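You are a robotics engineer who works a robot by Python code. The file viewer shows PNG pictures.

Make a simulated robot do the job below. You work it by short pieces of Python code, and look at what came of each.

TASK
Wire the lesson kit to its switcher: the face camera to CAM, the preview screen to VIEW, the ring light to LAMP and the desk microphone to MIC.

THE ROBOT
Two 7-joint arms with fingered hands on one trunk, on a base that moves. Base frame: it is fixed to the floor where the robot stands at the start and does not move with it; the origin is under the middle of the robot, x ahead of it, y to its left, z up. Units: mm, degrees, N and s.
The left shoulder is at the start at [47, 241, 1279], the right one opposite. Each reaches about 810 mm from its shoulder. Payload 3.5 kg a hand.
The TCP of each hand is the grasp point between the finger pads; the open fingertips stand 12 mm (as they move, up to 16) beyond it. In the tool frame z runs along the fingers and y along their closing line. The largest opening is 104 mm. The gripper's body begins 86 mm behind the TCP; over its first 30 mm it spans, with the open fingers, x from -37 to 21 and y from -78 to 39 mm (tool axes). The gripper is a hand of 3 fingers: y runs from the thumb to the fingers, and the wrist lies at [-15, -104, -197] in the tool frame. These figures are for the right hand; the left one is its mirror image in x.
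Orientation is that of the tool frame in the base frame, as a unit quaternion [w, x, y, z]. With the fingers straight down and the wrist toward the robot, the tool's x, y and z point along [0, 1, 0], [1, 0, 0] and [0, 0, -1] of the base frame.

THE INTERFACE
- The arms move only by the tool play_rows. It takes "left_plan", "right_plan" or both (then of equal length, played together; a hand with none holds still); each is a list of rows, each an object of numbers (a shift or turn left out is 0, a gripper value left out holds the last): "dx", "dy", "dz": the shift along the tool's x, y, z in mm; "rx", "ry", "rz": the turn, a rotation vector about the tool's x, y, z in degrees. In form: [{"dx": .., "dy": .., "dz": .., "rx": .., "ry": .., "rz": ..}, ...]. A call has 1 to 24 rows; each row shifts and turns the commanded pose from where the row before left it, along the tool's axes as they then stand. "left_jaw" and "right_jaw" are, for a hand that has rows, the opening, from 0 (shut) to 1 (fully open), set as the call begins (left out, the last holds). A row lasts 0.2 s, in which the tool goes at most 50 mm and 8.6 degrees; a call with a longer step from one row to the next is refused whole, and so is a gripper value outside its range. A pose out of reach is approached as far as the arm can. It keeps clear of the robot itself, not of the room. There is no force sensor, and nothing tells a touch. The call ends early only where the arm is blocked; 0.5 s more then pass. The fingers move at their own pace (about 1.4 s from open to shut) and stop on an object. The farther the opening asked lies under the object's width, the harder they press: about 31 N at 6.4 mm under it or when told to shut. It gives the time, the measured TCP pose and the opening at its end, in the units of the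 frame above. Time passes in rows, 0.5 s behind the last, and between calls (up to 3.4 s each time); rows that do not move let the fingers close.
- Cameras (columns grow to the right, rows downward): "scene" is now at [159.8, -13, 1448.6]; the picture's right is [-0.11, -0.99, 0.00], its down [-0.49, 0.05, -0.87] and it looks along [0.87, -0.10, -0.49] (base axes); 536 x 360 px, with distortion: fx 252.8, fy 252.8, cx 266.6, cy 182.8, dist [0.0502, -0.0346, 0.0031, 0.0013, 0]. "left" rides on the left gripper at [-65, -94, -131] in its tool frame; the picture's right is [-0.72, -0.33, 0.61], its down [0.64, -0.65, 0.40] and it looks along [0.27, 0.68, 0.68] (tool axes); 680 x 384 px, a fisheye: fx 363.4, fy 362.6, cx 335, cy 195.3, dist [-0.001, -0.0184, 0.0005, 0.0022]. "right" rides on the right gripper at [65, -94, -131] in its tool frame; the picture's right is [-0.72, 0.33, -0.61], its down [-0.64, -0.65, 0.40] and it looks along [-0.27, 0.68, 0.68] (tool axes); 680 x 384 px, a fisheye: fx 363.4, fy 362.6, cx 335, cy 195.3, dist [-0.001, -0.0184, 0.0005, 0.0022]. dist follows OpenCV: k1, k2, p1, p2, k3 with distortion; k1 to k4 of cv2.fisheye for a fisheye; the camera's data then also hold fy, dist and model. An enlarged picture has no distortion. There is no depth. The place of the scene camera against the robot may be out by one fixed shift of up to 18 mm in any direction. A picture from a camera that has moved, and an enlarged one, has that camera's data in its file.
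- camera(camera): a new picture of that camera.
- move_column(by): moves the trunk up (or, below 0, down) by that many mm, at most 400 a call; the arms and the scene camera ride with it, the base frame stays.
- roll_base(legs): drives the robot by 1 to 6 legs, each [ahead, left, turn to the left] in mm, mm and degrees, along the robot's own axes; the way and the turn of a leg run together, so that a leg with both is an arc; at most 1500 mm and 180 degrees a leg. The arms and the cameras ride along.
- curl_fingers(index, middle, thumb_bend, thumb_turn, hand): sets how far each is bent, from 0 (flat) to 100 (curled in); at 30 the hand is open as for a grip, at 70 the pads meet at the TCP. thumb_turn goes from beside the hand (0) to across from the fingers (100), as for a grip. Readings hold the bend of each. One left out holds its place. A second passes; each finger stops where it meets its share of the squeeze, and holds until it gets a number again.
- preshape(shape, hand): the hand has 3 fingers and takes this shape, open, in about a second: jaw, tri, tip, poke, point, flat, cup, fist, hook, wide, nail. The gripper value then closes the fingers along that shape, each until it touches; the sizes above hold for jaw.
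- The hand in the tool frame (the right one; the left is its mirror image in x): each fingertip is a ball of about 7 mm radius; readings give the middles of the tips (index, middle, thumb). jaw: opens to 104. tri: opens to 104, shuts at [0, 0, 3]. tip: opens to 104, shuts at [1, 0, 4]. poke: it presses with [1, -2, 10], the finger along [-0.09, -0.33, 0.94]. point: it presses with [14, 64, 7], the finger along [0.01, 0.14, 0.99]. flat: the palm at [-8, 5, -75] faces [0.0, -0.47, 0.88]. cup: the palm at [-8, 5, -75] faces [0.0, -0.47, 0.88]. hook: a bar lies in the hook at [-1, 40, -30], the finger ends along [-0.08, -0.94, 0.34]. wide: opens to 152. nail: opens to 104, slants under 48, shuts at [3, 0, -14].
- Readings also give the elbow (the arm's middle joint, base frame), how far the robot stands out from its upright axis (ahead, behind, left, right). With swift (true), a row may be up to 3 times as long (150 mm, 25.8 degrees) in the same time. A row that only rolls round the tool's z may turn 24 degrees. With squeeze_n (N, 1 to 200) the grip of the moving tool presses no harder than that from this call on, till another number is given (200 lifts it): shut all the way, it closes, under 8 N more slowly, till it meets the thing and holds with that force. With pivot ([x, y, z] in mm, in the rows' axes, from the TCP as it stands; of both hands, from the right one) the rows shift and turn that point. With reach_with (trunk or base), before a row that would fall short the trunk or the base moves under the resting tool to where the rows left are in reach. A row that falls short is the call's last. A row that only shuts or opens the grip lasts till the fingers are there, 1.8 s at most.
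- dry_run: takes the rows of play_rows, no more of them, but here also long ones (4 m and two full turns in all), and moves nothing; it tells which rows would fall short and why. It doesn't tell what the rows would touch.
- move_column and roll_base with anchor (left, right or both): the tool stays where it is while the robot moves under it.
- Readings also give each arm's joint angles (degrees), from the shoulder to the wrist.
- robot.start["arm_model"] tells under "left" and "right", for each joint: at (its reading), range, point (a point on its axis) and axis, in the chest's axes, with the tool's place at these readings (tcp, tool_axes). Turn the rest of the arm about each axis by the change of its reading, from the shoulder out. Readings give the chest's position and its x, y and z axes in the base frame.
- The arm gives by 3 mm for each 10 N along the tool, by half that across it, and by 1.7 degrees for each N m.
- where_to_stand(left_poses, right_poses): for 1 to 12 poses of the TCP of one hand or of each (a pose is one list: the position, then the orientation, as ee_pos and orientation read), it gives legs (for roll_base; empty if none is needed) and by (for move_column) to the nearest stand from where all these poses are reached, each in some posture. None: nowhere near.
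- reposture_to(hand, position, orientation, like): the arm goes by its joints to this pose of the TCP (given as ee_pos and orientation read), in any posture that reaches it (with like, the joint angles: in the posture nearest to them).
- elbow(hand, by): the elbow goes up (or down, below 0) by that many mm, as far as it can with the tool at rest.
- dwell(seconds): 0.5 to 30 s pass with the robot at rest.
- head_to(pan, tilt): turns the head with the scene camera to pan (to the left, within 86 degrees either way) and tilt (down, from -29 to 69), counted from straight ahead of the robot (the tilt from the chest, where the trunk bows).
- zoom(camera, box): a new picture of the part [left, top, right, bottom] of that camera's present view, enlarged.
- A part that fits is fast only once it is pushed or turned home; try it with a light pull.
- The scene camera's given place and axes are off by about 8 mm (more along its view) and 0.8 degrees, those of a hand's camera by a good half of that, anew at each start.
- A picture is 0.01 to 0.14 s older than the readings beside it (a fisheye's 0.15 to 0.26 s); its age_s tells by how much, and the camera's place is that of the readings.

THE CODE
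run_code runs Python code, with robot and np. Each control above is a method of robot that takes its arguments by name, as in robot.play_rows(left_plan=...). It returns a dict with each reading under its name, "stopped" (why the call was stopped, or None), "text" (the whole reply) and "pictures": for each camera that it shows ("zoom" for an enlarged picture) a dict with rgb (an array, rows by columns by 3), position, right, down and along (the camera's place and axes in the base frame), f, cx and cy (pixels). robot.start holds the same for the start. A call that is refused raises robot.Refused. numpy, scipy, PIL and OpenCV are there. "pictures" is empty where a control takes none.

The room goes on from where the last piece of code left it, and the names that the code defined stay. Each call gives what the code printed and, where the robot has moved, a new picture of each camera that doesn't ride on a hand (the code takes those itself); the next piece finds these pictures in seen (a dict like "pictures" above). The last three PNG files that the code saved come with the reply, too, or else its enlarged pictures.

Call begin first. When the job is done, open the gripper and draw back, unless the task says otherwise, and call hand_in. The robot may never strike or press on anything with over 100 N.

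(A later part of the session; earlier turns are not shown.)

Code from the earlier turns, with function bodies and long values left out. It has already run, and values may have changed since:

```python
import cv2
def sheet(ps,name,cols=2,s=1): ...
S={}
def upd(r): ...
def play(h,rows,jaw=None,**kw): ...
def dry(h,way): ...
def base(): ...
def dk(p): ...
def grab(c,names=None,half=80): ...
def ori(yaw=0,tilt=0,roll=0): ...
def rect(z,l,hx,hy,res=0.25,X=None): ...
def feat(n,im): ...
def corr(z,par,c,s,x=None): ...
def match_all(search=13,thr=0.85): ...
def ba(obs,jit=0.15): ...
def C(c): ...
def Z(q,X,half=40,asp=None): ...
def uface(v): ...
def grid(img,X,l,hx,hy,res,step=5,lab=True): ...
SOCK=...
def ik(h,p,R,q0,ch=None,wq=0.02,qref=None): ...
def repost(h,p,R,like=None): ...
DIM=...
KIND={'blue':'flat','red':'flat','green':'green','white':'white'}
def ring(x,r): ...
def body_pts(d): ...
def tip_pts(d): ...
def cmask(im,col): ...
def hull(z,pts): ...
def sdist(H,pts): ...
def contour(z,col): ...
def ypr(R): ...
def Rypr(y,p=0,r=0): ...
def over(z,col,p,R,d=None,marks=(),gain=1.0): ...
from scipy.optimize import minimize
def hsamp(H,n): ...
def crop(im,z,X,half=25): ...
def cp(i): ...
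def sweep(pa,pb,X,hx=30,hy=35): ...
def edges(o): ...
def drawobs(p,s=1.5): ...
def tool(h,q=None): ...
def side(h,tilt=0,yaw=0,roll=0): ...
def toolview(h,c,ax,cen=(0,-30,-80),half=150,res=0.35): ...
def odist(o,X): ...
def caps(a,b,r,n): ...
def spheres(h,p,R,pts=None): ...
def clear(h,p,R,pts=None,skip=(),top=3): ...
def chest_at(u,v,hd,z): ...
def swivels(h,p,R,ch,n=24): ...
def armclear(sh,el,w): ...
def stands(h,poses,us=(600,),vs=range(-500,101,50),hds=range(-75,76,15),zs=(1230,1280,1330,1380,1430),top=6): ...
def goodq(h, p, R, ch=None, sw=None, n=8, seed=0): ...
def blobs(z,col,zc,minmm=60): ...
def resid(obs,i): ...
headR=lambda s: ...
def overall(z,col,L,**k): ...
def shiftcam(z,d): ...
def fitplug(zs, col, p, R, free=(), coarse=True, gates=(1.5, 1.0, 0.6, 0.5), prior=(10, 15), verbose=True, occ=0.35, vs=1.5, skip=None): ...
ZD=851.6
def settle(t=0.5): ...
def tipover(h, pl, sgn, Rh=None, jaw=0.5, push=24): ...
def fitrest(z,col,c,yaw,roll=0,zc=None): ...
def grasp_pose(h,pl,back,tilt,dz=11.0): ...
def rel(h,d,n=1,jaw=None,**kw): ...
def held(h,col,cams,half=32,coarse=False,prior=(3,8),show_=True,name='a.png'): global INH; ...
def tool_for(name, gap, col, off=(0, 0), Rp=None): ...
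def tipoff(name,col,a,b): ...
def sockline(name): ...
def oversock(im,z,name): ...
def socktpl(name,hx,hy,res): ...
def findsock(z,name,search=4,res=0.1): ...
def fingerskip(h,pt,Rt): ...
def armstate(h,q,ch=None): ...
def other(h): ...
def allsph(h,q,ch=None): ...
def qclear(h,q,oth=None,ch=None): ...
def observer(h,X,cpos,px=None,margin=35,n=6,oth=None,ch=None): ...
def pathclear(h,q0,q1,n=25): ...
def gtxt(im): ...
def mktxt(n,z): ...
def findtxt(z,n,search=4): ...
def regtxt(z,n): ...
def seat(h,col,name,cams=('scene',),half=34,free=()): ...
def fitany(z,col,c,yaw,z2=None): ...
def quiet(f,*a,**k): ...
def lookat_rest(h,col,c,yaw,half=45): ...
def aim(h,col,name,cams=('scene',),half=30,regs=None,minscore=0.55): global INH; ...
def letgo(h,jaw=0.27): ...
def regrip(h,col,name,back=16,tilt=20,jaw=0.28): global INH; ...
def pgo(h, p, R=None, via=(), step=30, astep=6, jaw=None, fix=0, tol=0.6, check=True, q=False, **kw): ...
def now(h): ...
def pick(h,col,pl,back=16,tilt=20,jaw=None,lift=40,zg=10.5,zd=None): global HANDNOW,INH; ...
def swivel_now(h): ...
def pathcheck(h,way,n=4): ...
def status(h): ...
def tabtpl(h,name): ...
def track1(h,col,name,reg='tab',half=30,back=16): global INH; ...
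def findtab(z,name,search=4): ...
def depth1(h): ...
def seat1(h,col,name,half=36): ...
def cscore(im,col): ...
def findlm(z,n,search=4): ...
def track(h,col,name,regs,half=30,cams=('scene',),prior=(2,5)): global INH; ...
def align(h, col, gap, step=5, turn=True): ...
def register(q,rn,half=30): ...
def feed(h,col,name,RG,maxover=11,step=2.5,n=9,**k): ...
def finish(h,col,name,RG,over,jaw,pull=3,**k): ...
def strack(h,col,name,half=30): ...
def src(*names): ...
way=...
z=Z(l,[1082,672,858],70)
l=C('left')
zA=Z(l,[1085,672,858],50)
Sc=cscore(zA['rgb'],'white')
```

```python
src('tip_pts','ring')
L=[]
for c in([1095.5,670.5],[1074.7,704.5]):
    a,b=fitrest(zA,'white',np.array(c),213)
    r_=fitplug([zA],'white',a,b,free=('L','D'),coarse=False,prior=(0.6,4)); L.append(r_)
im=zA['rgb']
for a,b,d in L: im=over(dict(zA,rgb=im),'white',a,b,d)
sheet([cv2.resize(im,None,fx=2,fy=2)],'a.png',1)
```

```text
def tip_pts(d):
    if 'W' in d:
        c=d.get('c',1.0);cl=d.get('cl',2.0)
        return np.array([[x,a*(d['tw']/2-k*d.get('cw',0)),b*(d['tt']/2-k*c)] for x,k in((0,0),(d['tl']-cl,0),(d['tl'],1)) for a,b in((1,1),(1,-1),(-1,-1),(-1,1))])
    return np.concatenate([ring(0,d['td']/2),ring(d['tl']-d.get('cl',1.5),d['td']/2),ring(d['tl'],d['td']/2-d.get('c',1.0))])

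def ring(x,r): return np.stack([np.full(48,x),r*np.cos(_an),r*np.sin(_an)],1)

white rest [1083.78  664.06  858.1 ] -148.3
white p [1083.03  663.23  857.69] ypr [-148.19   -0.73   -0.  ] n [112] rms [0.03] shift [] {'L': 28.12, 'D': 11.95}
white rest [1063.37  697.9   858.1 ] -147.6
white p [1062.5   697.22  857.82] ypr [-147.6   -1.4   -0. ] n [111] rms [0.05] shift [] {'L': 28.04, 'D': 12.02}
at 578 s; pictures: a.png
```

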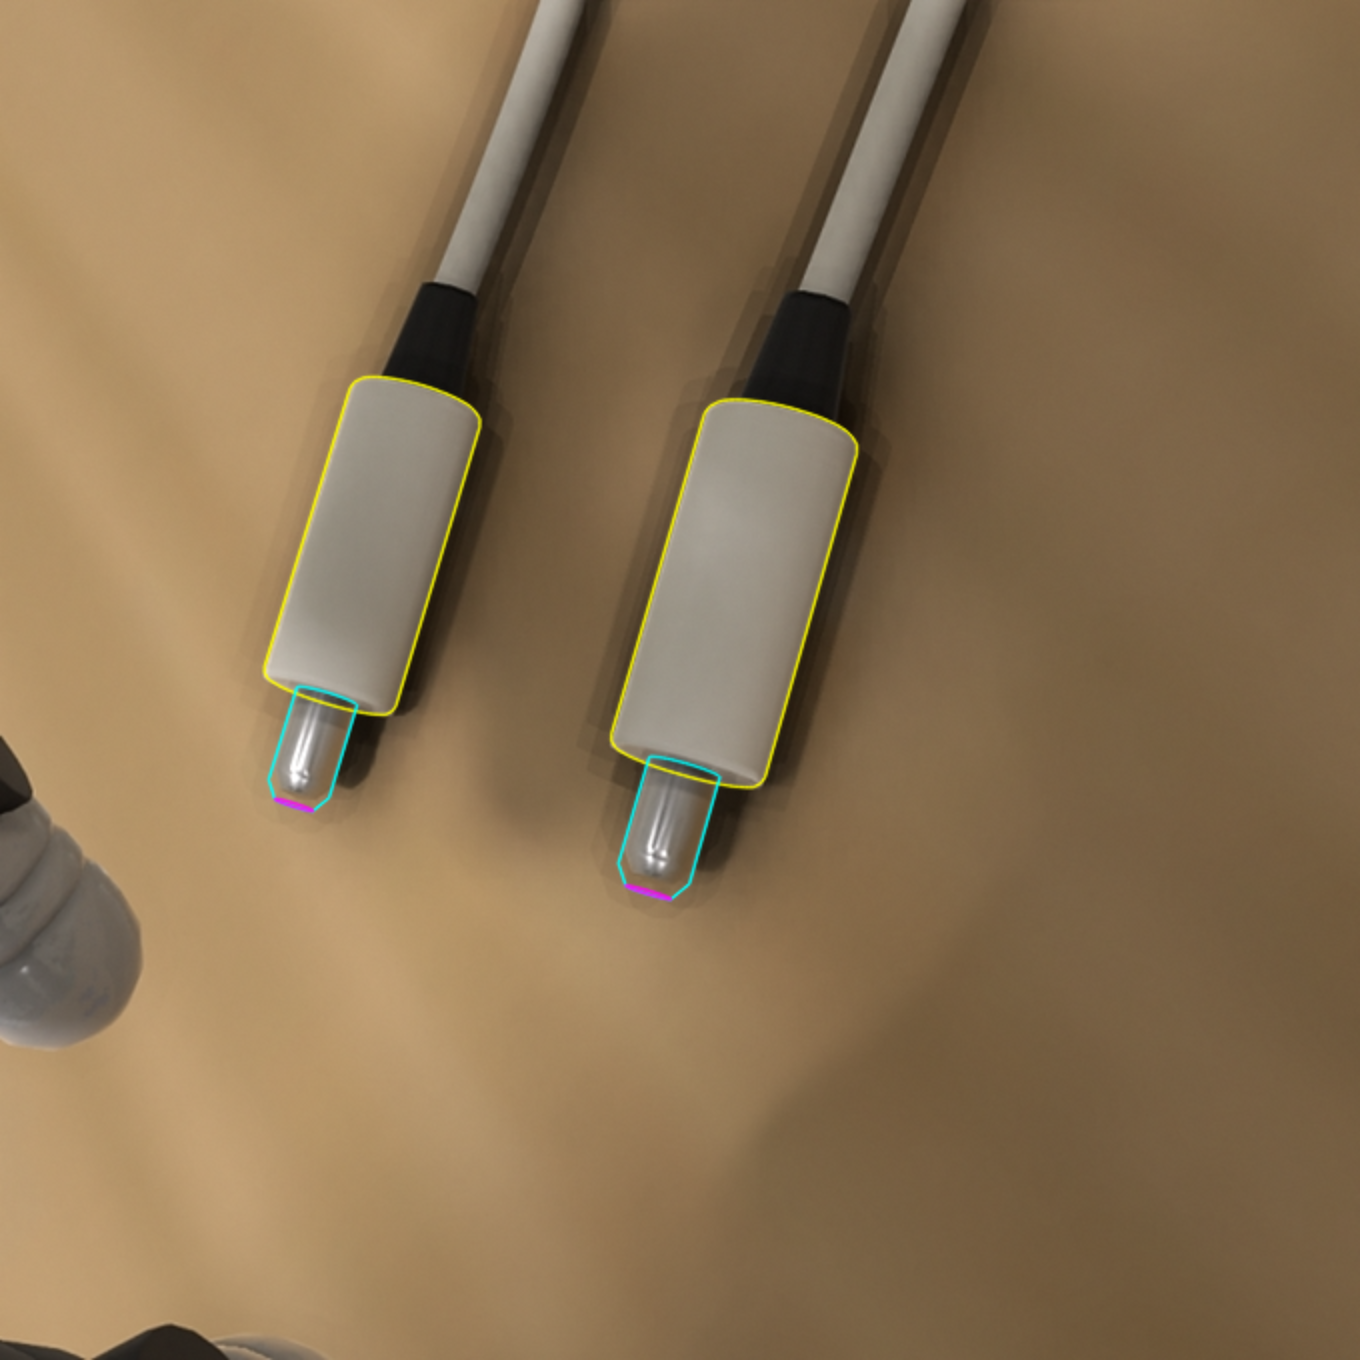

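```python
DIM['white'].update(L=28.0,D=12.0,tl=9.0,td=5.5,c=1.3)
WA,WB=L[0][:2],L[1][:2]
for tilt in(20,15):
    g,Rh=grasp_pose('left',WA,16,tilt,10.5)
    for dz in(24,0,100):
        q,e,pts=ik('left',g+[0,0,dz],Rh,S['left_joint angles']); print(tilt,dz,g,q.round(),round(e,1),clear('left',g+[0,0,dz],Rh,pts,skip=('thumb','fing')))
    print(dry('left',[(g+[0,0,24],Rh),(g,Rh),(g+[0,0,60],Rh)]))
print(S['left_fingertips'])
```

```text
20 24 [1097.7   672.33  862.1 ] [ 22.  55.  29.  26.  -4. -97.  85.] 0.1 [(92, 'desk', 'palm'), (110, 'wallL', 'palm'), (128, 'desk', 'cam')]
20 0 [1097.7   672.33  862.1 ] [ 31.  56.  27.  12. -10. -87.  87.] 3.3 [(68, 'desk', 'palm'), (104, 'desk', 'cam'), (108, 'desk', 'flange')]
20 100 [1097.7   672.33  862.1 ] [   2.   62.   29.   48.   17. -113.   88.] 0.0 [(110, 'wallL', 'palm'), (139, 'wallB', 'cam'), (162, 'wallL', 'flange')]
left hand would fall short: row 2 (row 2: the arm is stretched; short by 10.0 mm and 0.0 degrees; another posture of the arm reaches the last pose; with reach_with the robot looks for a place from which the rows are in reach)
left fingertips at the last pose, as now bent (base frame): [[1222.0, 396.0, 918.0], [1237.0, 376.0, 969.0], [1234.0, 356.0, 919.0]]
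15 24 [1097.44  672.17  862.1 ] [   8.   52.   35.   43.    1. -101.   90.] 0.0 [(94, 'desk', 'palm'), (115, 'wallL', 'palm'), (134, 'desk', 'flange')]
15 0 [1097.44  672.17  862.1 ] [ 13.  52.  33.  34.  -1. -95.  90.] 0.1 [(70, 'desk', 'palm'), (110, 'desk', 'flange'), (114, 'desk', 'cam')]
15 100 [1097.44  672.17  862.1 ] [  13.   48.   52.   58.  -21. -113.   74.] 0.0 [(115, 'wallL', 'palm'), (148, 'wallB', 'cam'), (168, 'wallL', 'flange')]
every row is in reach
left fingertips at the last pose, as now bent (base frame): [[1222.0, 396.0, 918.0], [1233.0, 375.0, 970.0], [1234.0, 356.0, 919.0]]
[[0.1, 19.4, 4.3], [8.9, -4.3, -47.1], [0.0, -22.5, 3.3]]
at 578 s; pictures: scene
```

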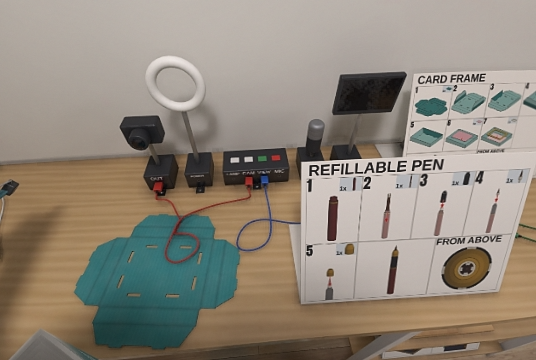

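```python
for name in('LAMP','POWER'):
  for tilt in(10,15,20,25):
    Rh=side('left',tilt,0); g=np.array(SOCK[name])-[16,0,-1]-Rh[:,2]*3.7
    q,pts=goodq('left',g,Rh); print(name,tilt,q.round(),clear('left',g,Rh,pts,skip=('thumb','fing'),top=4))
for dz in(0,-30,-60):
    ch=chest_at(629,84,-30,1299+dz); g,Rh=grasp_pose('left',WA,16,20,10.5)
    print(dz,[ik('left',g+[0,0,k],Rh,S['left_joint angles'],ch)[0].round() for k in(0,40)])
```

```text
LAMP 10 [ 28.  25.  -0.  73.  54. -76. -71.] [(20, 'ring', 'wrist'), (23, 'pole', 'wrist'), (31, 'pole', 'flange'), (33, 'ring', 'flange')]
LAMP 15 [ 25.  19.   7.  78.  46. -77. -76.] [(38, 'ring', 'wrist'), (39, 'switcher', 'palm'), (41, 'pole', 'wrist'), (44, 'pole', 'flange')]
LAMP 20 [ 21.  23.   2.  83.  49. -70. -74.] [(41, 'switcher', 'palm'), (55, 'ring', 'wrist'), (56, 'pole', 'flange'), (58, 'pole', 'wrist')]
LAMP 25 [ 18.  18.   7.  87.  44. -69. -78.] [(44, 'switcher', 'palm'), (67, 'pole', 'flange'), (72, 'lens', 'wrist'), (72, 'ring', 'wrist')]
POWER 10 [ 21.  31.  12.  74.  59. -82. -81.] [(-7, 'lens', 'flange'), (-4, 'lens', 'wrist'), (14, 'facecam', 'flange'), (15, 'facecam', 'wrist')]
POWER 15 [ 17.  31.  12.  79.  60. -78. -81.] [(5, 'lens', 'flange'), (8, 'lens', 'wrist'), (25, 'facecam', 'flange'), (29, 'lens', 'palm')]
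POWER 20 [ 16.  23.  21.  84.  51. -80. -88.] [(18, 'lens', 'flange'), (22, 'lens', 'wrist'), (35, 'lens', 'palm'), (37, 'facecam', 'flange')]
POWER 25 [ 11.  24.  19.  88.  54. -74. -88.] [(29, 'lens', 'flange'), (36, 'lens', 'wrist'), (42, 'lens', 'palm'), (44, 'lampbox', 'palm')]
0 [array([ 31.,  56.,  27.,  12., -10., -87.,  86.]), array([  16.,   56.,   31.,   34.,   -1., -102.,   85.])]
-30 [array([  16.,   56.,   31.,   32.,   -1., -100.,   85.]), array([   9.,   57.,   34.,   44.,    4., -109.,   84.])]
-60 [array([   8.,   57.,   35.,   43.,    5., -108.,   84.]), array([  -3.,   63.,   32.,   51.,   21., -113.,   89.])]
at 578 s; pictures: none, as the robot has not moved
```

```python
upd(robot.move_column(by=-20,anchor='left')); base()
g,Rh=grasp_pose('left',WA,16,18,10.5)
pgo('left',g+[0,0,26],Rh,jaw=0.24,step=15)
l=C('left'); a1=Z(l,g,40); c=WA[0]-WA[1][:,0]*14; pl2=fitrest(a1,'white',c,211.8)
pt,Rt=tool('left',l); ft=np.array(S['left_fingertips']); print(ft)
marks=[pt+Rt@ft[0]-[0,0,26],pt+Rt@ft[2]-[0,0,26],pt+Rt@ft[0],pt+Rt@ft[2]]
sheet([over(a1,'white',*pl2,marks=marks)],'a.png',1)
```

```text
base [628.88  84.35] hd -30.1 chest [ 650.7    71.36 1281.1 ] bow 4.3 out [240.0, 261.0, 740.0, 479.0] travel [-375.0, 379.0]
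left at [1096.03  671.92  888.01] err [1.57 0.35 0.09] [-0.01  0.06  0.12] w 25.8 elbow [ 946.  475. 1127.] q [   8.   56.   32.   43.    7. -105.   88.]
white rest [1079.91  661.4   857.6 ] -148.4
[[  0.1  19.4   4.3]
 [  8.9  -4.3 -47.1]
 [ -0.3 -20.9   3.4]]
at 581 s; pictures: scene, a.png
```

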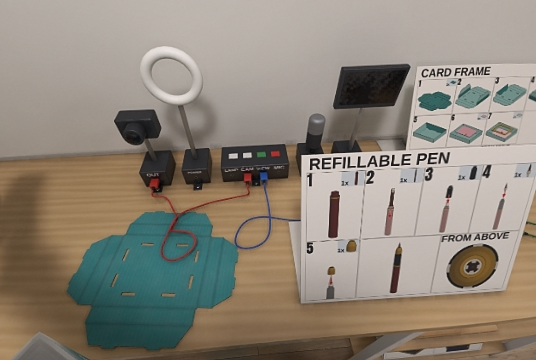

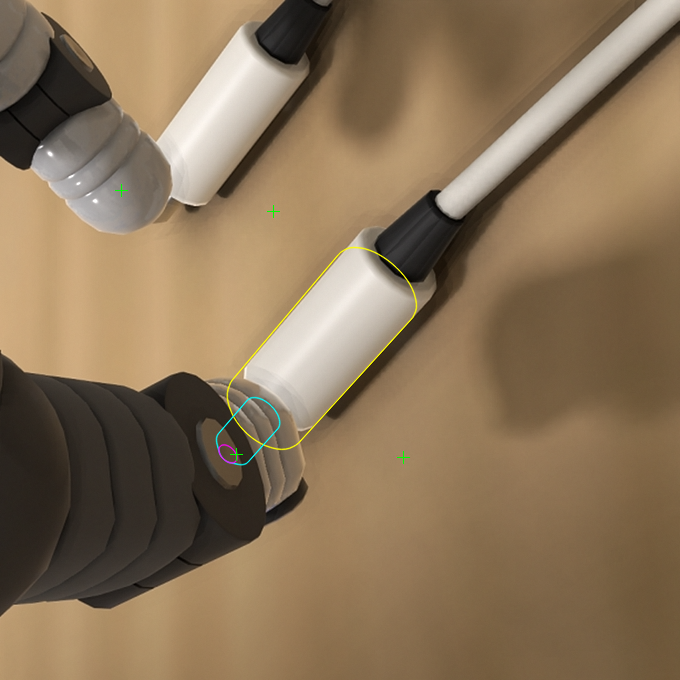

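```python
HANDNOW='left'
r1=fitplug([a1],'white',WA[0],WA[1],coarse=False,prior=(1.0,3),skip=fingerskip('left',pt,Rt))
p0,_=pgo('left',g,Rh,step=6); print('at',p0-g)
l=C('left'); pt,Rt=tool('left',l); a0=Z(l,g,35)
r0=fitplug([a0],'white',WA[0],WA[1],coarse=False,prior=(1.0,3),skip=fingerskip('left',pt,Rt)); print('in tool',Rt.T@(r0[0]-r0[1][:,0]*16-pt),S['left_fingertips'])
sheet([over(a1,'white',*r1),over(a0,'white',*r0)],'a.png',2)
```

```text
white p [1082.71  663.51  857.1 ] ypr [-147.36   -1.87   -0.02] n [88] rms [0.05] shift [] {}
left at [1098.21  672.45  862.11] err [-0.61 -0.18 -0.01] [-0.04  0.08  0.16] w 25.8 elbow [ 963.  463. 1128.] q [ 14.  56.  27.  33.   5. -98.  89.]
at [0.61 0.18 0.01]
white p [1082.93  664.06  856.85] ypr [-146.27   -2.67   -0.06] n [72] rms [0.06] shift [] {}
in tool [-0.26  0.13  5.93] [[0.1, 19.4, 4.3], [8.9, -4.3, -47.1], [-0.3, -20.9, 3.4]]
at 583 s; pictures: scene, a.png
```

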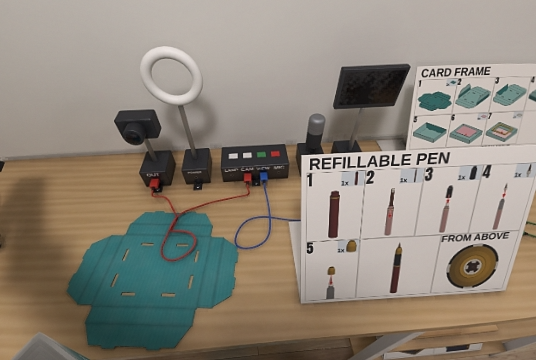

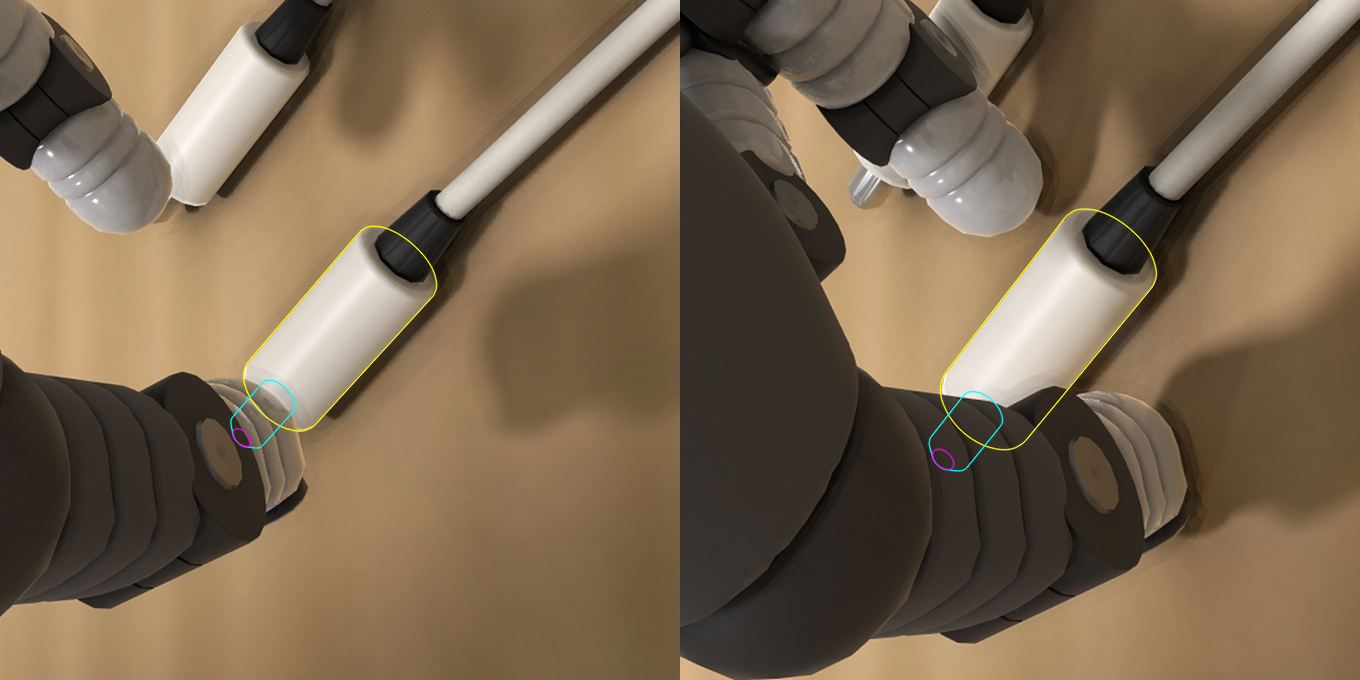

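```python
rel('left',[0,0,-1.0]); play('left',[dict(dx=0)],jaw=0.0); settle(); print('w',S['left_width'],S['left_fingertips'])
l=C('left'); a0=Z(l,g,35)
rel('left',[0,0,30],n=5); settle(); print('w',S['left_width'],S['left_fingertips'])
l=C('left'); pt,Rt=tool('left',l); a2=Z(l,pt,35); R0=Rypr(211.8); p1=WA[0]+pt-g
r_=fitplug([a2],'white',p1,R0,prior=(1.5,8),skip=fingerskip('left',pt,Rt))
INH=(Rt.T@(r_[0]-pt),Rt.T@r_[1]); print('in hand',INH[0],INH[0]-16*INH[1][:,0])
sheet([a0['rgb'],over(a2,'white',*r_[:2])],'a.png',2)
```

```text
w 0.7 [[-0.9, 9.2, 4.7], [8.3, -3.5, -48.5], [-0.4, -10.4, 2.7]]
w 0.1 [[-5.5, -13.8, -3.9], [8.9, -1.7, -52.8], [6.9, 7.8, -2.5]]
white p [1082.94  663.52  885.79] ypr [-145.22   -0.85   -0.02] n [2] rms [0.02] shift [] {}
in hand [14.46  0.31  9.43] [-0.81  1.16  4.72]
at 587 s; pictures: scene, a.png
```

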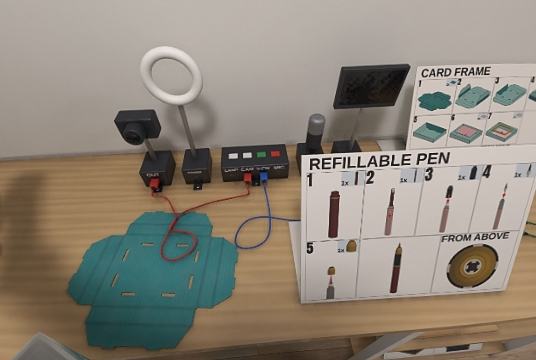

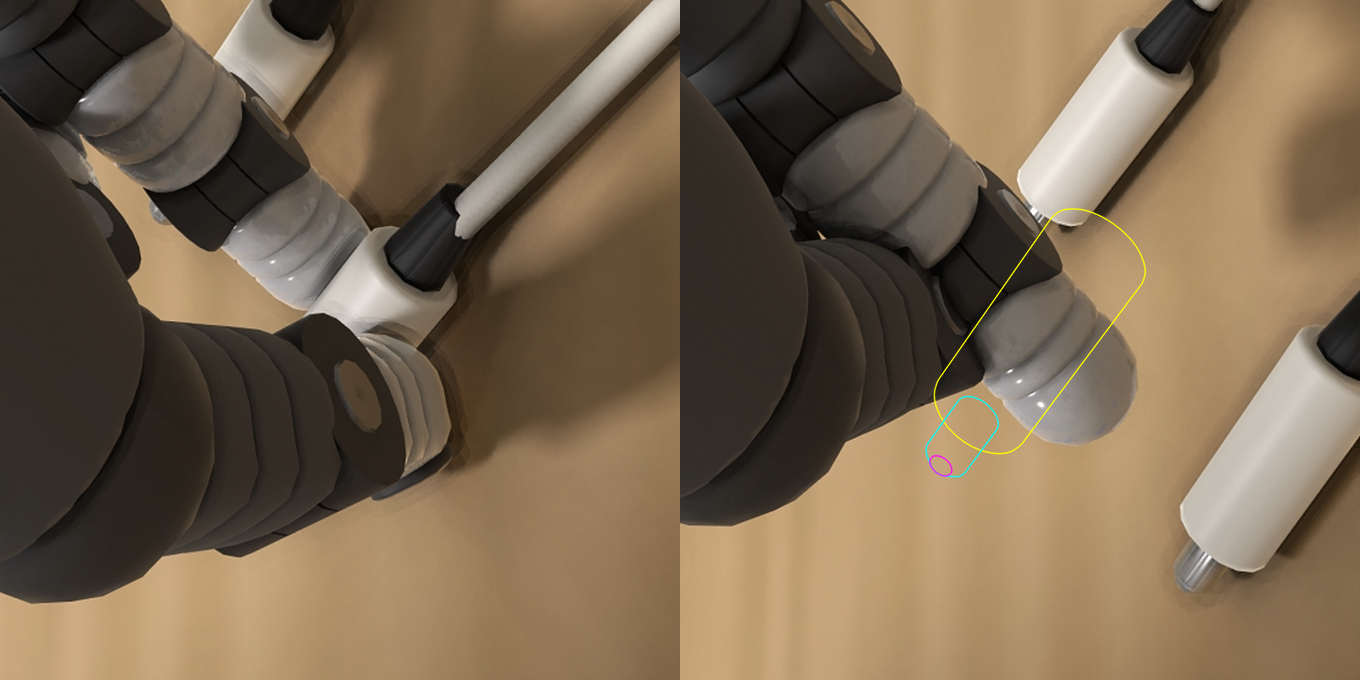

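```python
rel('left',[0,0,12],n=2,jaw=0.3); settle(); print(S['left_width'],S['left_fingertips'])
print([k for k in S if k.startswith('left')]); print({k:S[k] for k in S if 'bend' in k or 'curl' in k})
r=upd(robot.preshape(shape='nail',hand='left')); print(r['text'])
ims=[]
for j in(0.45,0.3,0.22,0.12,0.05):
    play('left',[dict(dx=0)],jaw=j); settle(); print(j,S['left_width'],S['left_fingertips'])
    l=C('left'); pt,Rt=tool('left',l); ims.append(cv2.resize(Z(l,pt-Rt[:,2]*10,45)['rgb'],(500,500)))
sheet(ims,'a.png',3)
```

```text
29.2 [[-0.4, 23.3, 4.5], [8.0, -2.6, -47.3], [0.5, -24.3, 3.8]]
['left_ee_pos', 'left_orientation', 'left_width', 'left_shape', 'left_bend', 'left_fingertips', 'left_joint angles', 'left_elbow', "left joints allow a turn about the tool's z of", 'left hand out of reach, approached as far as the arm can']
{'left_bend': [58.0, 93.0, 59.0, 100.0], 'right_bend': [62.0, 62.0, 62.0, 100.0]}
t: 589.0
left_ee_pos: [1230.7, 376.4, 901.9]
left_orientation: [-0.154, -0.148, 0.977, -0.023]
left_width: 93.7
left_shape: nail
left_bend: [33.0, 93.0, 35.0, 98.0]
left_fingertips: [[-0.3, 52.7, 3.9], [8.0, -2.6, -47.3], [0.2, -58.8, 2.0]]
left_joint angles: [6.8, 56.7, 32.6, 44.8, 7.1, -107.3, 87.6]
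left_elbow: [1037.7, 232.1, 1125.6]
right_ee_pos: [471.1, -478.0, 915.1]
right_orientation: [0.002, 0.884, 0.468, -0.001]
right_width: 20.9
right_shape: jaw
right_bend: [62.0, 62.0, 62.0, 100.0]
right_fingertips: [[6.1, 17.7, 4.1], [-10.4, 17.7, 4.3], [-0.1, -19.1, 2.8]]
right_joint angles: [-66.6, 24.6, 43.8, 139.2, 62.9, -45.6, -22.2]
right_elbow: [218.1, -209.9, 1172.3]
trunk travel left (down, up): [-375.0, 379.0]
robot x, y, heading: [630.1, -74.7, -44.5]
stands out: [288.0, 260.0, 807.0, 479.0]
chest position: [648.2, -92.8, 1281.1]
chest axes: [[0.7106, -0.6996, -0.0749], [0.7016, 0.7126, 0.0], [0.0534, -0.0525, 0.9972]]
head pan, tilt: [25.1, 47.9]
0.45 46.7 [[-1.1, 29.8, -13.7], [8.6, -3.7, -46.6], [-1.5, -30.4, -14.4]]
0.3 30.6 [[-1.5, 23.1, -14.0], [9.5, -4.3, -46.9], [-2.2, -23.0, -15.1]]
0.22 22.7 [[-2.4, 18.1, -12.7], [9.5, -4.3, -46.9], [-1.8, -19.2, -15.0]]
0.12 12.7 [[-3.5, 13.6, -12.6], [8.9, -4.4, -46.6], [-3.3, -13.3, -15.2]]
0.05 5.6 [[-2.5, 10.7, -13.1], [8.9, -4.4, -46.6], [-3.3, -9.0, -16.5]]
at 598 s; pictures: scene, a.png
```

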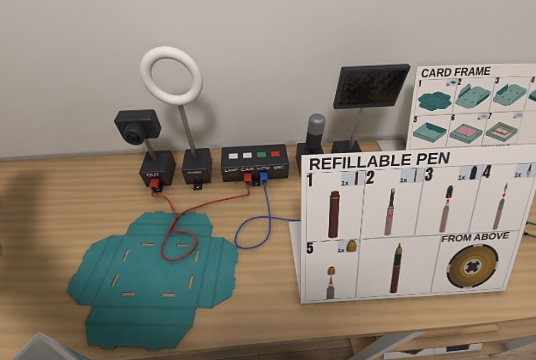

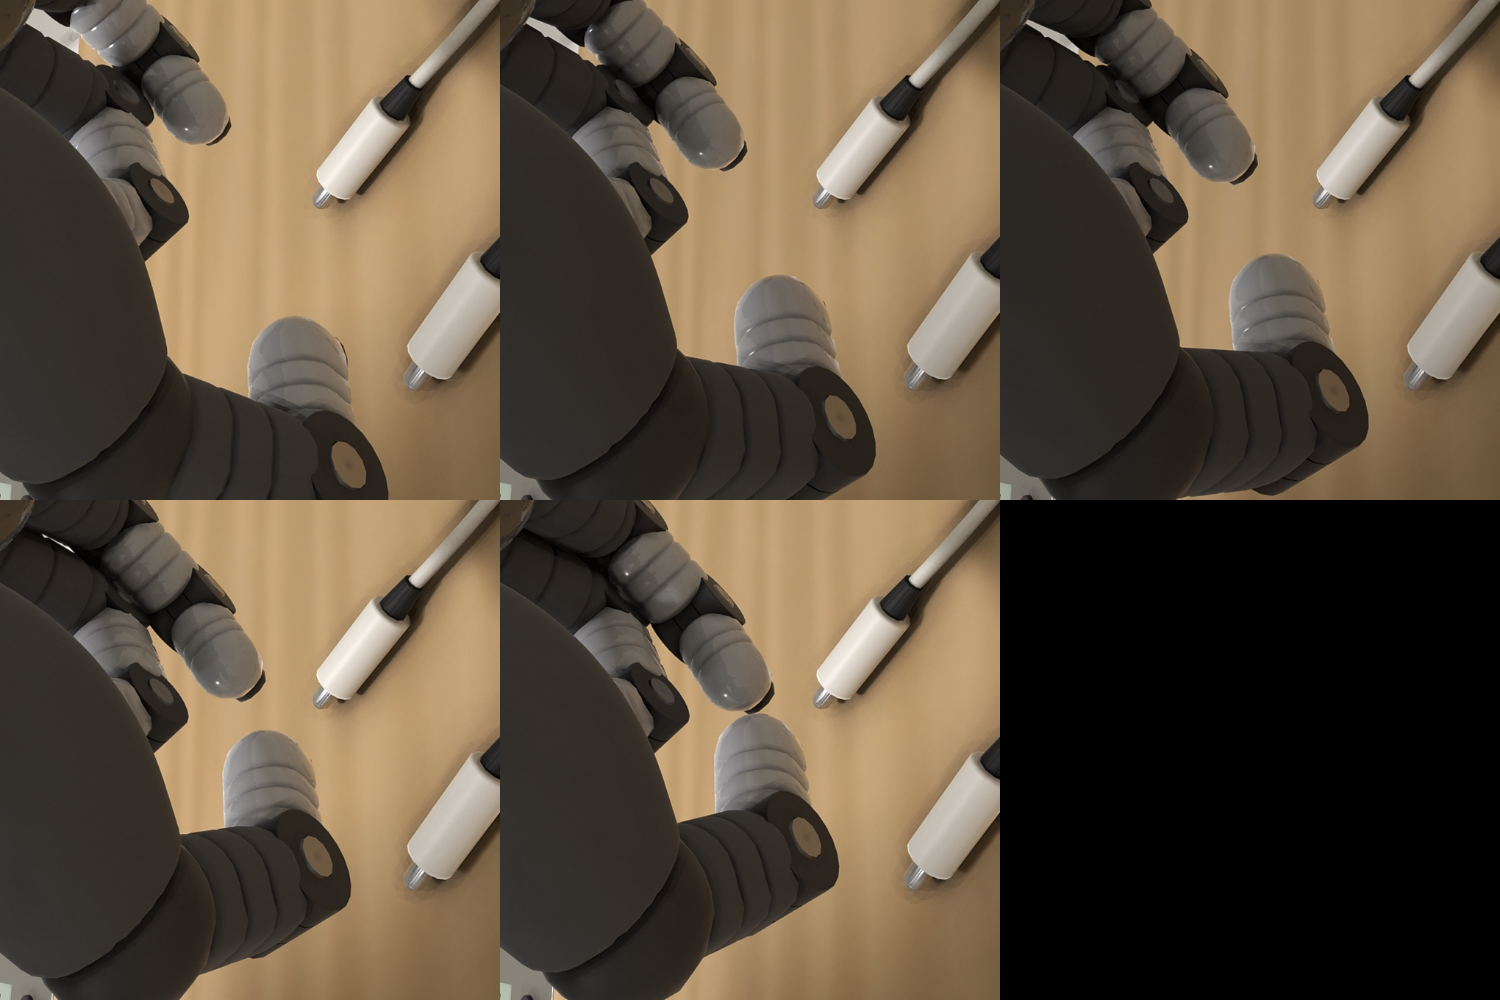

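```python
r=upd(robot.preshape(shape='tip',hand='left')); play('left',[dict(dx=0)],jaw=0.24); settle()
l=C('left'); a1=Z(l,WA[0]-WA[1][:,0]*14,40); pt,Rt=tool('left',l); print(blobs(a1,'white',857.6))
a,b=fitrest(a1,'white',(WA[0]-WA[1][:,0]*14)[:2],212)
r1=fitplug([a1],'white',a,b,coarse=False,prior=(1.0,3),skip=fingerskip('left',pt,Rt))
sheet([over(a1,'white',*r1)],'a.png',1)
```

```text
[(array([1071.32,  704.74,  857.6 ]), np.float64(23.04403663343186)), (array([1033.81,  704.86,  857.6 ]), np.float64(112.70640958544433)), (array([1101.2 ,  659.28,  857.6 ]), np.float64(34.28541011246244))]
white rest [1089.44  649.52  857.6 ] -140.1
white p [1089.13  649.18  857.71] ypr [-140.39   -0.15    0.  ] n [77] rms [0.07] shift [] {}
at 602 s; pictures: scene, a.png
```

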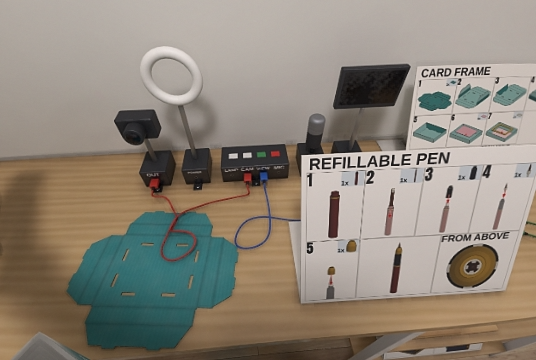

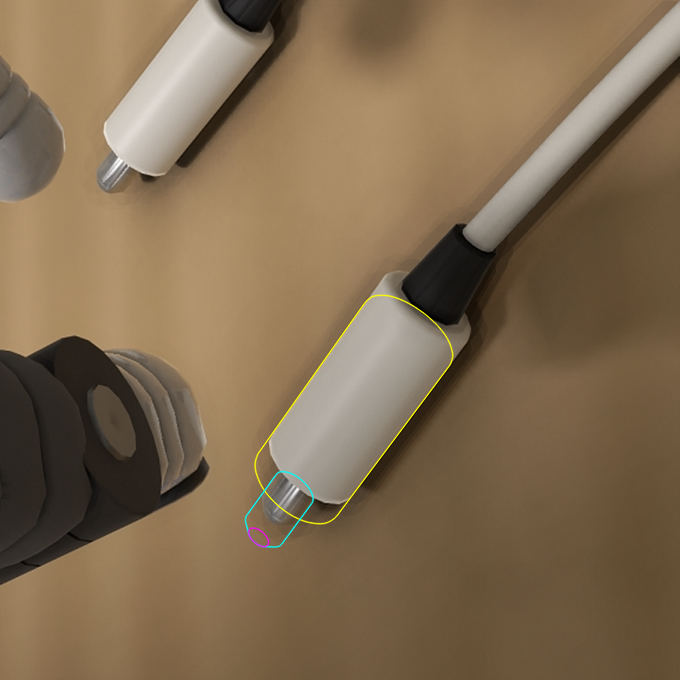

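```python
DIM['white'].update(rl=10.0,rd0=8.4,rd1=5.4)
def relief_pts(d): return np.concatenate([ring(-d['L'],d['rd0']/2),ring(-d['L']-d['rl'],d['rd1']/2)])
def dark(im):
    f=cv2.GaussianBlur(im.astype(np.float32),(0,0),0.7); s=f.sum(2); return np.clip((150-s)/60,0,1)*np.clip(1-(f[...,0]-f[...,2])/(s+20)/0.15,0,1)
def rest_round(z,col,c,yaw,zd=None,sk=None):
    # c: rough body centre; plug lies level on the desk
    d=DIM[KIND[col]]; zc=(ZD if zd is None else zd)+d['D']/2; s=np.linalg.norm(np.array([c[0],c[1],zc])-z['position'])/z['f']; k_=s/0.2
    m=cv2.resize(cscore(z['rgb'],col),None,fx=k_,fy=k_,interpolation=cv2.INTER_AREA)-0.5; md=cv2.resize(dark(z['rgb']),None,fx=k_,fy=k_,interpolation=cv2.INTER_AREA)-0.5
    sc=np.array([m.shape[1]/z['rgb'].shape[1],m.shape[0]/z['rgb'].shape[0]]); bp,rp,tp=body_pts(d),relief_pts(d),tip_pts(d)
    def msk(P):
        k=np.zeros(m.shape,np.uint8); cv2.fillConvexPoly(k,np.round(((hull(z,P)+.5)*sc-.5)*16).astype(np.int32),255,cv2.LINE_AA,4); return k/255.
    def un(y): R=Rypr(yaw+3*y[2]); return np.array([c[0]+y[0],c[1]+y[1],zc])+R[:,0]*d['L']/2,R
    def cost(y):
        a,b=un(y); kb,kr=msk(a+bp@b.T),msk(a+rp@b.T); behind=(z['position']-a)@b[:,0]<-d['L']
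        if behind: kb=kb*(1-kr)
        else: kr=kr*(1-kb)
        t=(kb*m).sum()+(kr*md).sum()
        if col=='white': t+=(msk(a+tp@b.T)*(1-kb)*m).sum()
        return -t*0.04
    y=np.zeros(3)
    for st in(4,1): y=minimize(cost,y,method='Nelder-Mead',options=dict(initial_simplex=np.vstack([y,y+st*np.eye(3)]),maxfev=250,xatol=.02,fatol=.02)).x
    a,b=un(y); print(col,'rest',a,ypr(b)[0].round(1)); return a,b
_over0=over
def over(z,col,p,R,d=None,marks=(),gain=1.0):
    im=_over0(z,col,p,R,d,marks,gain); d=d or DIM[KIND[col]]
    if 'rl' in d: cv2.polylines(im,[np.round(hull(z,p+relief_pts(d)@R.T)*16).astype(np.int32)],True,(255,120,0),1,cv2.LINE_AA,4)
    return im
WA=rest_round(a1,'white',[1101.2,659.3],219.6); r2=rest_round(zA,'white',[1095.5,670.5],213)
sheet([over(a1,'white',*WA),over(zA,'white',*r2)],'a.png',2)
```

```text
white rest [1092.12  651.81  857.6 ] -140.2
white rest [1082.93  663.44  857.6 ] -148.8
at 602 s; pictures: a.png
```

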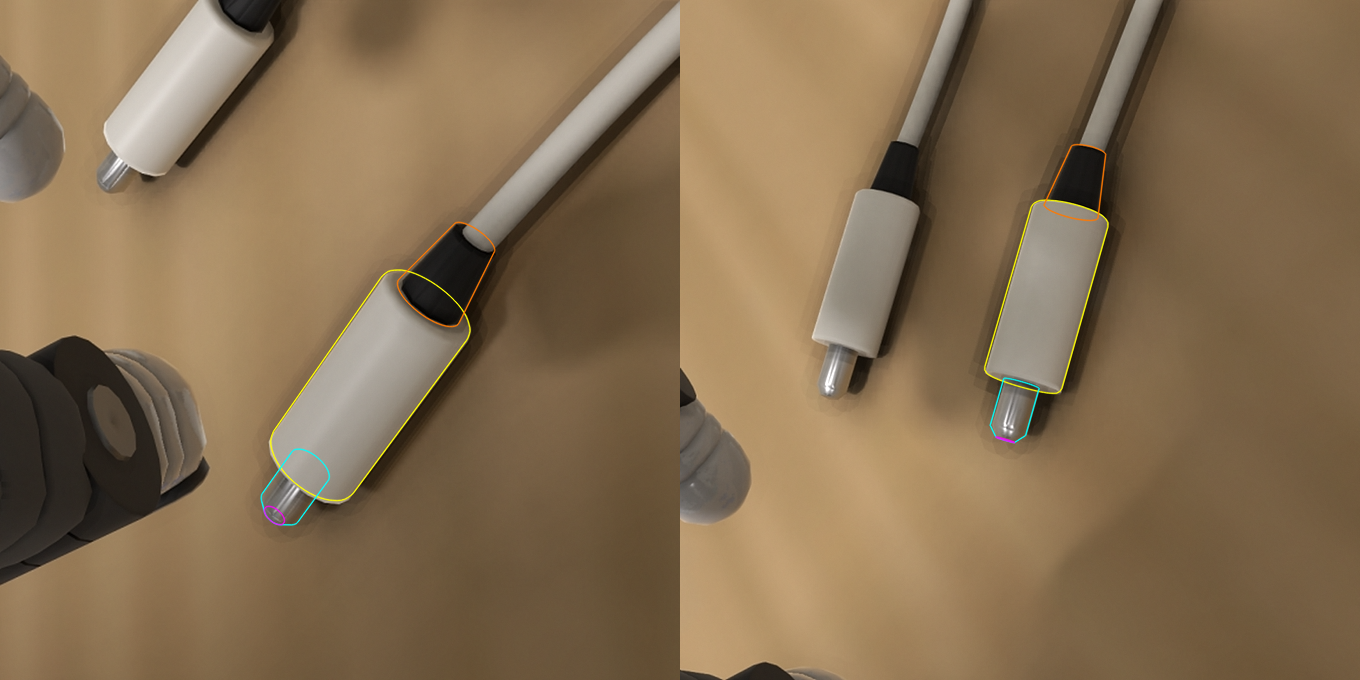

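```python
g,Rh=grasp_pose('left',WA,16,18,10.0); Rh=side('left',18,216)
pgo('left',g+[0,0,20],Rh,step=15,q=True); p0,_=pgo('left',g,Rh,step=6); print('at',p0-g,S['left_fingertips'])
rel('left',[0,0,-1.5]); settle(); print('pressed',now('left')[0]-g,S['left_fingertips'])
l=C('left'); a0=Z(l,g,35)
play('left',[dict(dx=0)],jaw=0.0,squeeze_n=6); settle(); print('w',S['left_width'],S['left_fingertips'],now('left')[0]-g)
l=C('left'); a2=Z(l,g,35); settle(1); print('w',S['left_width'],S['left_fingertips'])
sheet([a0['rgb'],a2['rgb']],'a.png',2)
```

```text
left at [1104.73  663.2   863.16] err [ 0.55 -0.41 -1.56] [ 0.12 -0.   -0.26] w 22.9 elbow [ 987.  455. 1143.] q [ 24.  57.  23.  23.   2. -97.  91.]
at [-0.55  0.41  1.56] [[-0.7, 18.9, 3.6], [8.9, -4.4, -46.6], [-0.2, -20.6, 2.6]]
pressed [-0.37  0.91  1.52] [[0.2, 20.0, 3.8], [8.9, -4.4, -46.6], [-0.2, -19.6, 2.9]]
w 0.1 [[0.2, 12.6, 5.1], [8.9, -4.4, -46.6], [0.1, -9.6, 4.9]] [-1.19  0.77  2.95]
w 4.8 [[-0.3, 12.2, 5.6], [9.2, -2.0, -54.7], [-0.1, -8.9, 2.7]]
at 608 s; pictures: scene, a.png
```

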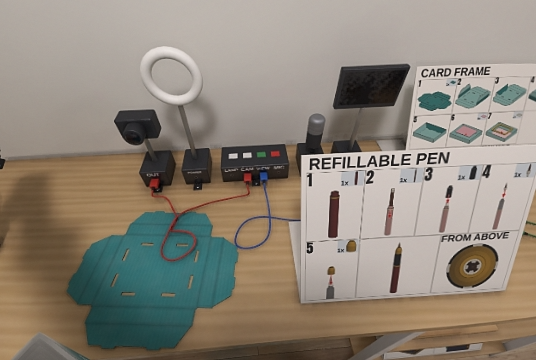

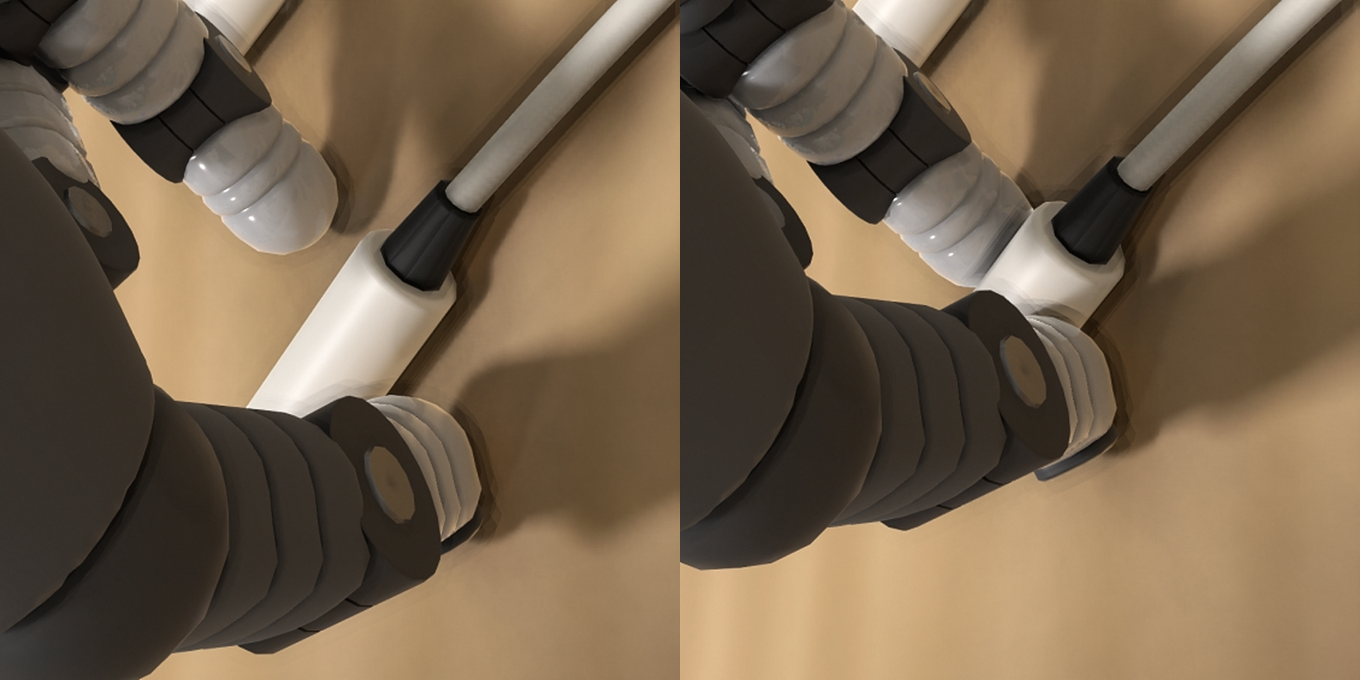

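```python
ims=[]
for k in range(3):
    rel('left',[0,0,4],n=2); settle(); print('w',S['left_width'],S['left_fingertips'],now('left')[0]-g)
    l=C('left'); pt,Rt=tool('left',l); ims.append(cv2.resize(Z(l,pt,35)['rgb'],(600,600)))
sheet(ims,'a.png',3)
```

```text
w 5.5 [[-1.2, 12.0, 4.1], [7.5, -3.2, -55.2], [0.2, -10.7, 3.5]] [-1.5  -0.55  2.71]
w 5.5 [[-1.2, 12.0, 4.1], [7.5, -3.2, -55.2], [0.2, -10.7, 3.5]] [-1.47 -0.81  7.09]
w 5.5 [[-1.2, 12.0, 4.1], [7.5, -3.2, -55.2], [0.2, -10.7, 3.5]] [-0.77 -1.44 10.69]
at 612 s; pictures: scene, a.png
```

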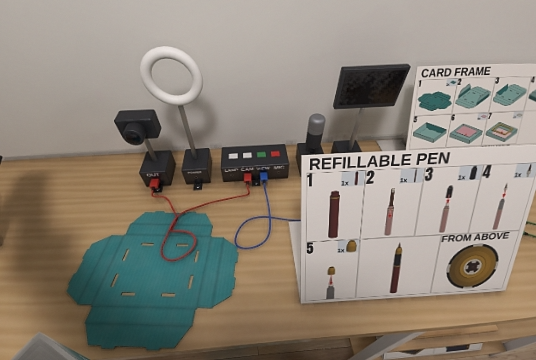

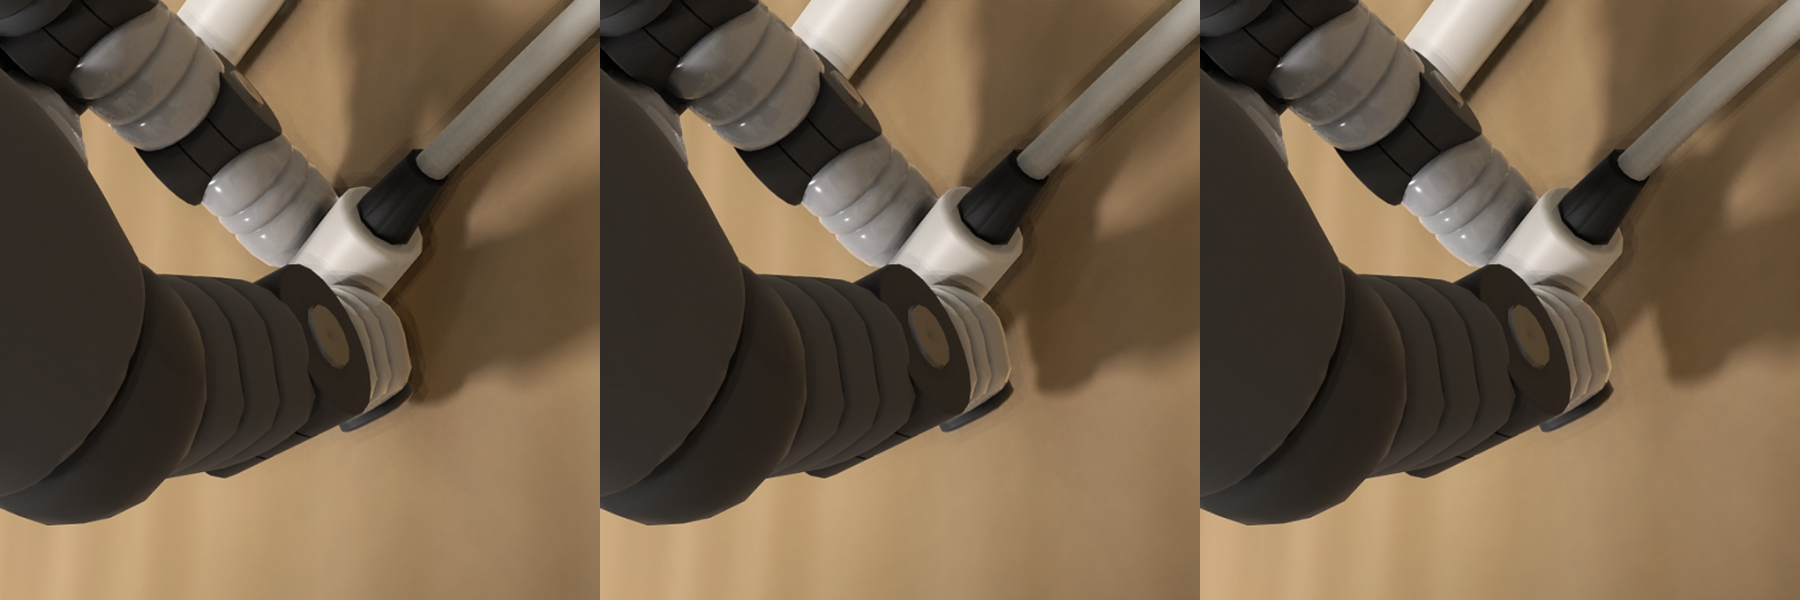

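```python
def relskip(col,R,base):
    d=DIM[KIND[col]]
    def skip(z,pts,a):
        out=base(z,pts,a) if base else np.zeros(len(pts),bool)
        if 'rl' in d:
            s=np.linalg.norm(a-z['position'])/z['f']
            for P in(relief_pts(d),tip_pts(d)):
                H=hull(z,a+P@R.T).astype(np.float32)
                out|=np.array([cv2.pointPolygonTest(H,(float(x),float(y)),True)>-0.6/s for x,y in pts])
        return out
    return skip
def inhand(h,col,p1,R0,prior=(1.5,8)):
    global INH
    l=C(h); pt,Rt=tool(h,l); a2=Z(l,pt,35)
    r_=fitplug([a2],col,p1,R0,prior=prior,coarse=False,skip=relskip(col,R0,fingerskip(h,pt,Rt)))
    INH=(Rt.T@(r_[0]-pt),Rt.T@r_[1]); print('in hand',INH[0],'pinch',INH[0]-16*INH[1][:,0],'axis',INH[1][:,0]); return over(a2,col,*r_[:2])
pt,Rt=tool('left'); R0=Rypr(217); i0=inhand('left','white',pt+Rt@[0,0.8,7]+R0[:,0]*16,R0)
play('left',[dict(dx=0)]*3,jaw=0.0,squeeze_n=9); settle(1); print('w',S['left_width'],S['left_fingertips'])
pt,Rt=tool('left'); i1=inhand('left','white',pt+Rt@INH[0],Rt@INH[1])
sheet([i0,i1],'a.png',2)
```

```text
white p [1089.34  652.33  866.14] ypr [-143.19   -2.16    0.  ] n [31] rms [0.05] shift [] {}
in hand [14.22  1.51 11.21] pinch [-1.17  1.65  6.81] axis [ 0.96 -0.01  0.27]
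w 3.7 [[-1.1, 12.0, 5.3], [7.5, -3.2, -55.2], [0.3, -8.7, 2.9]]
white p [1089.93  652.37  866.08] ypr [-143.4    -0.96    0.01] n [28] rms [0.04] shift [] {}
in hand [13.69  1.29 11.08] pinch [-1.59  1.36  6.36] axis [ 0.96 -0.    0.29]
at 613 s; pictures: scene, a.png
```

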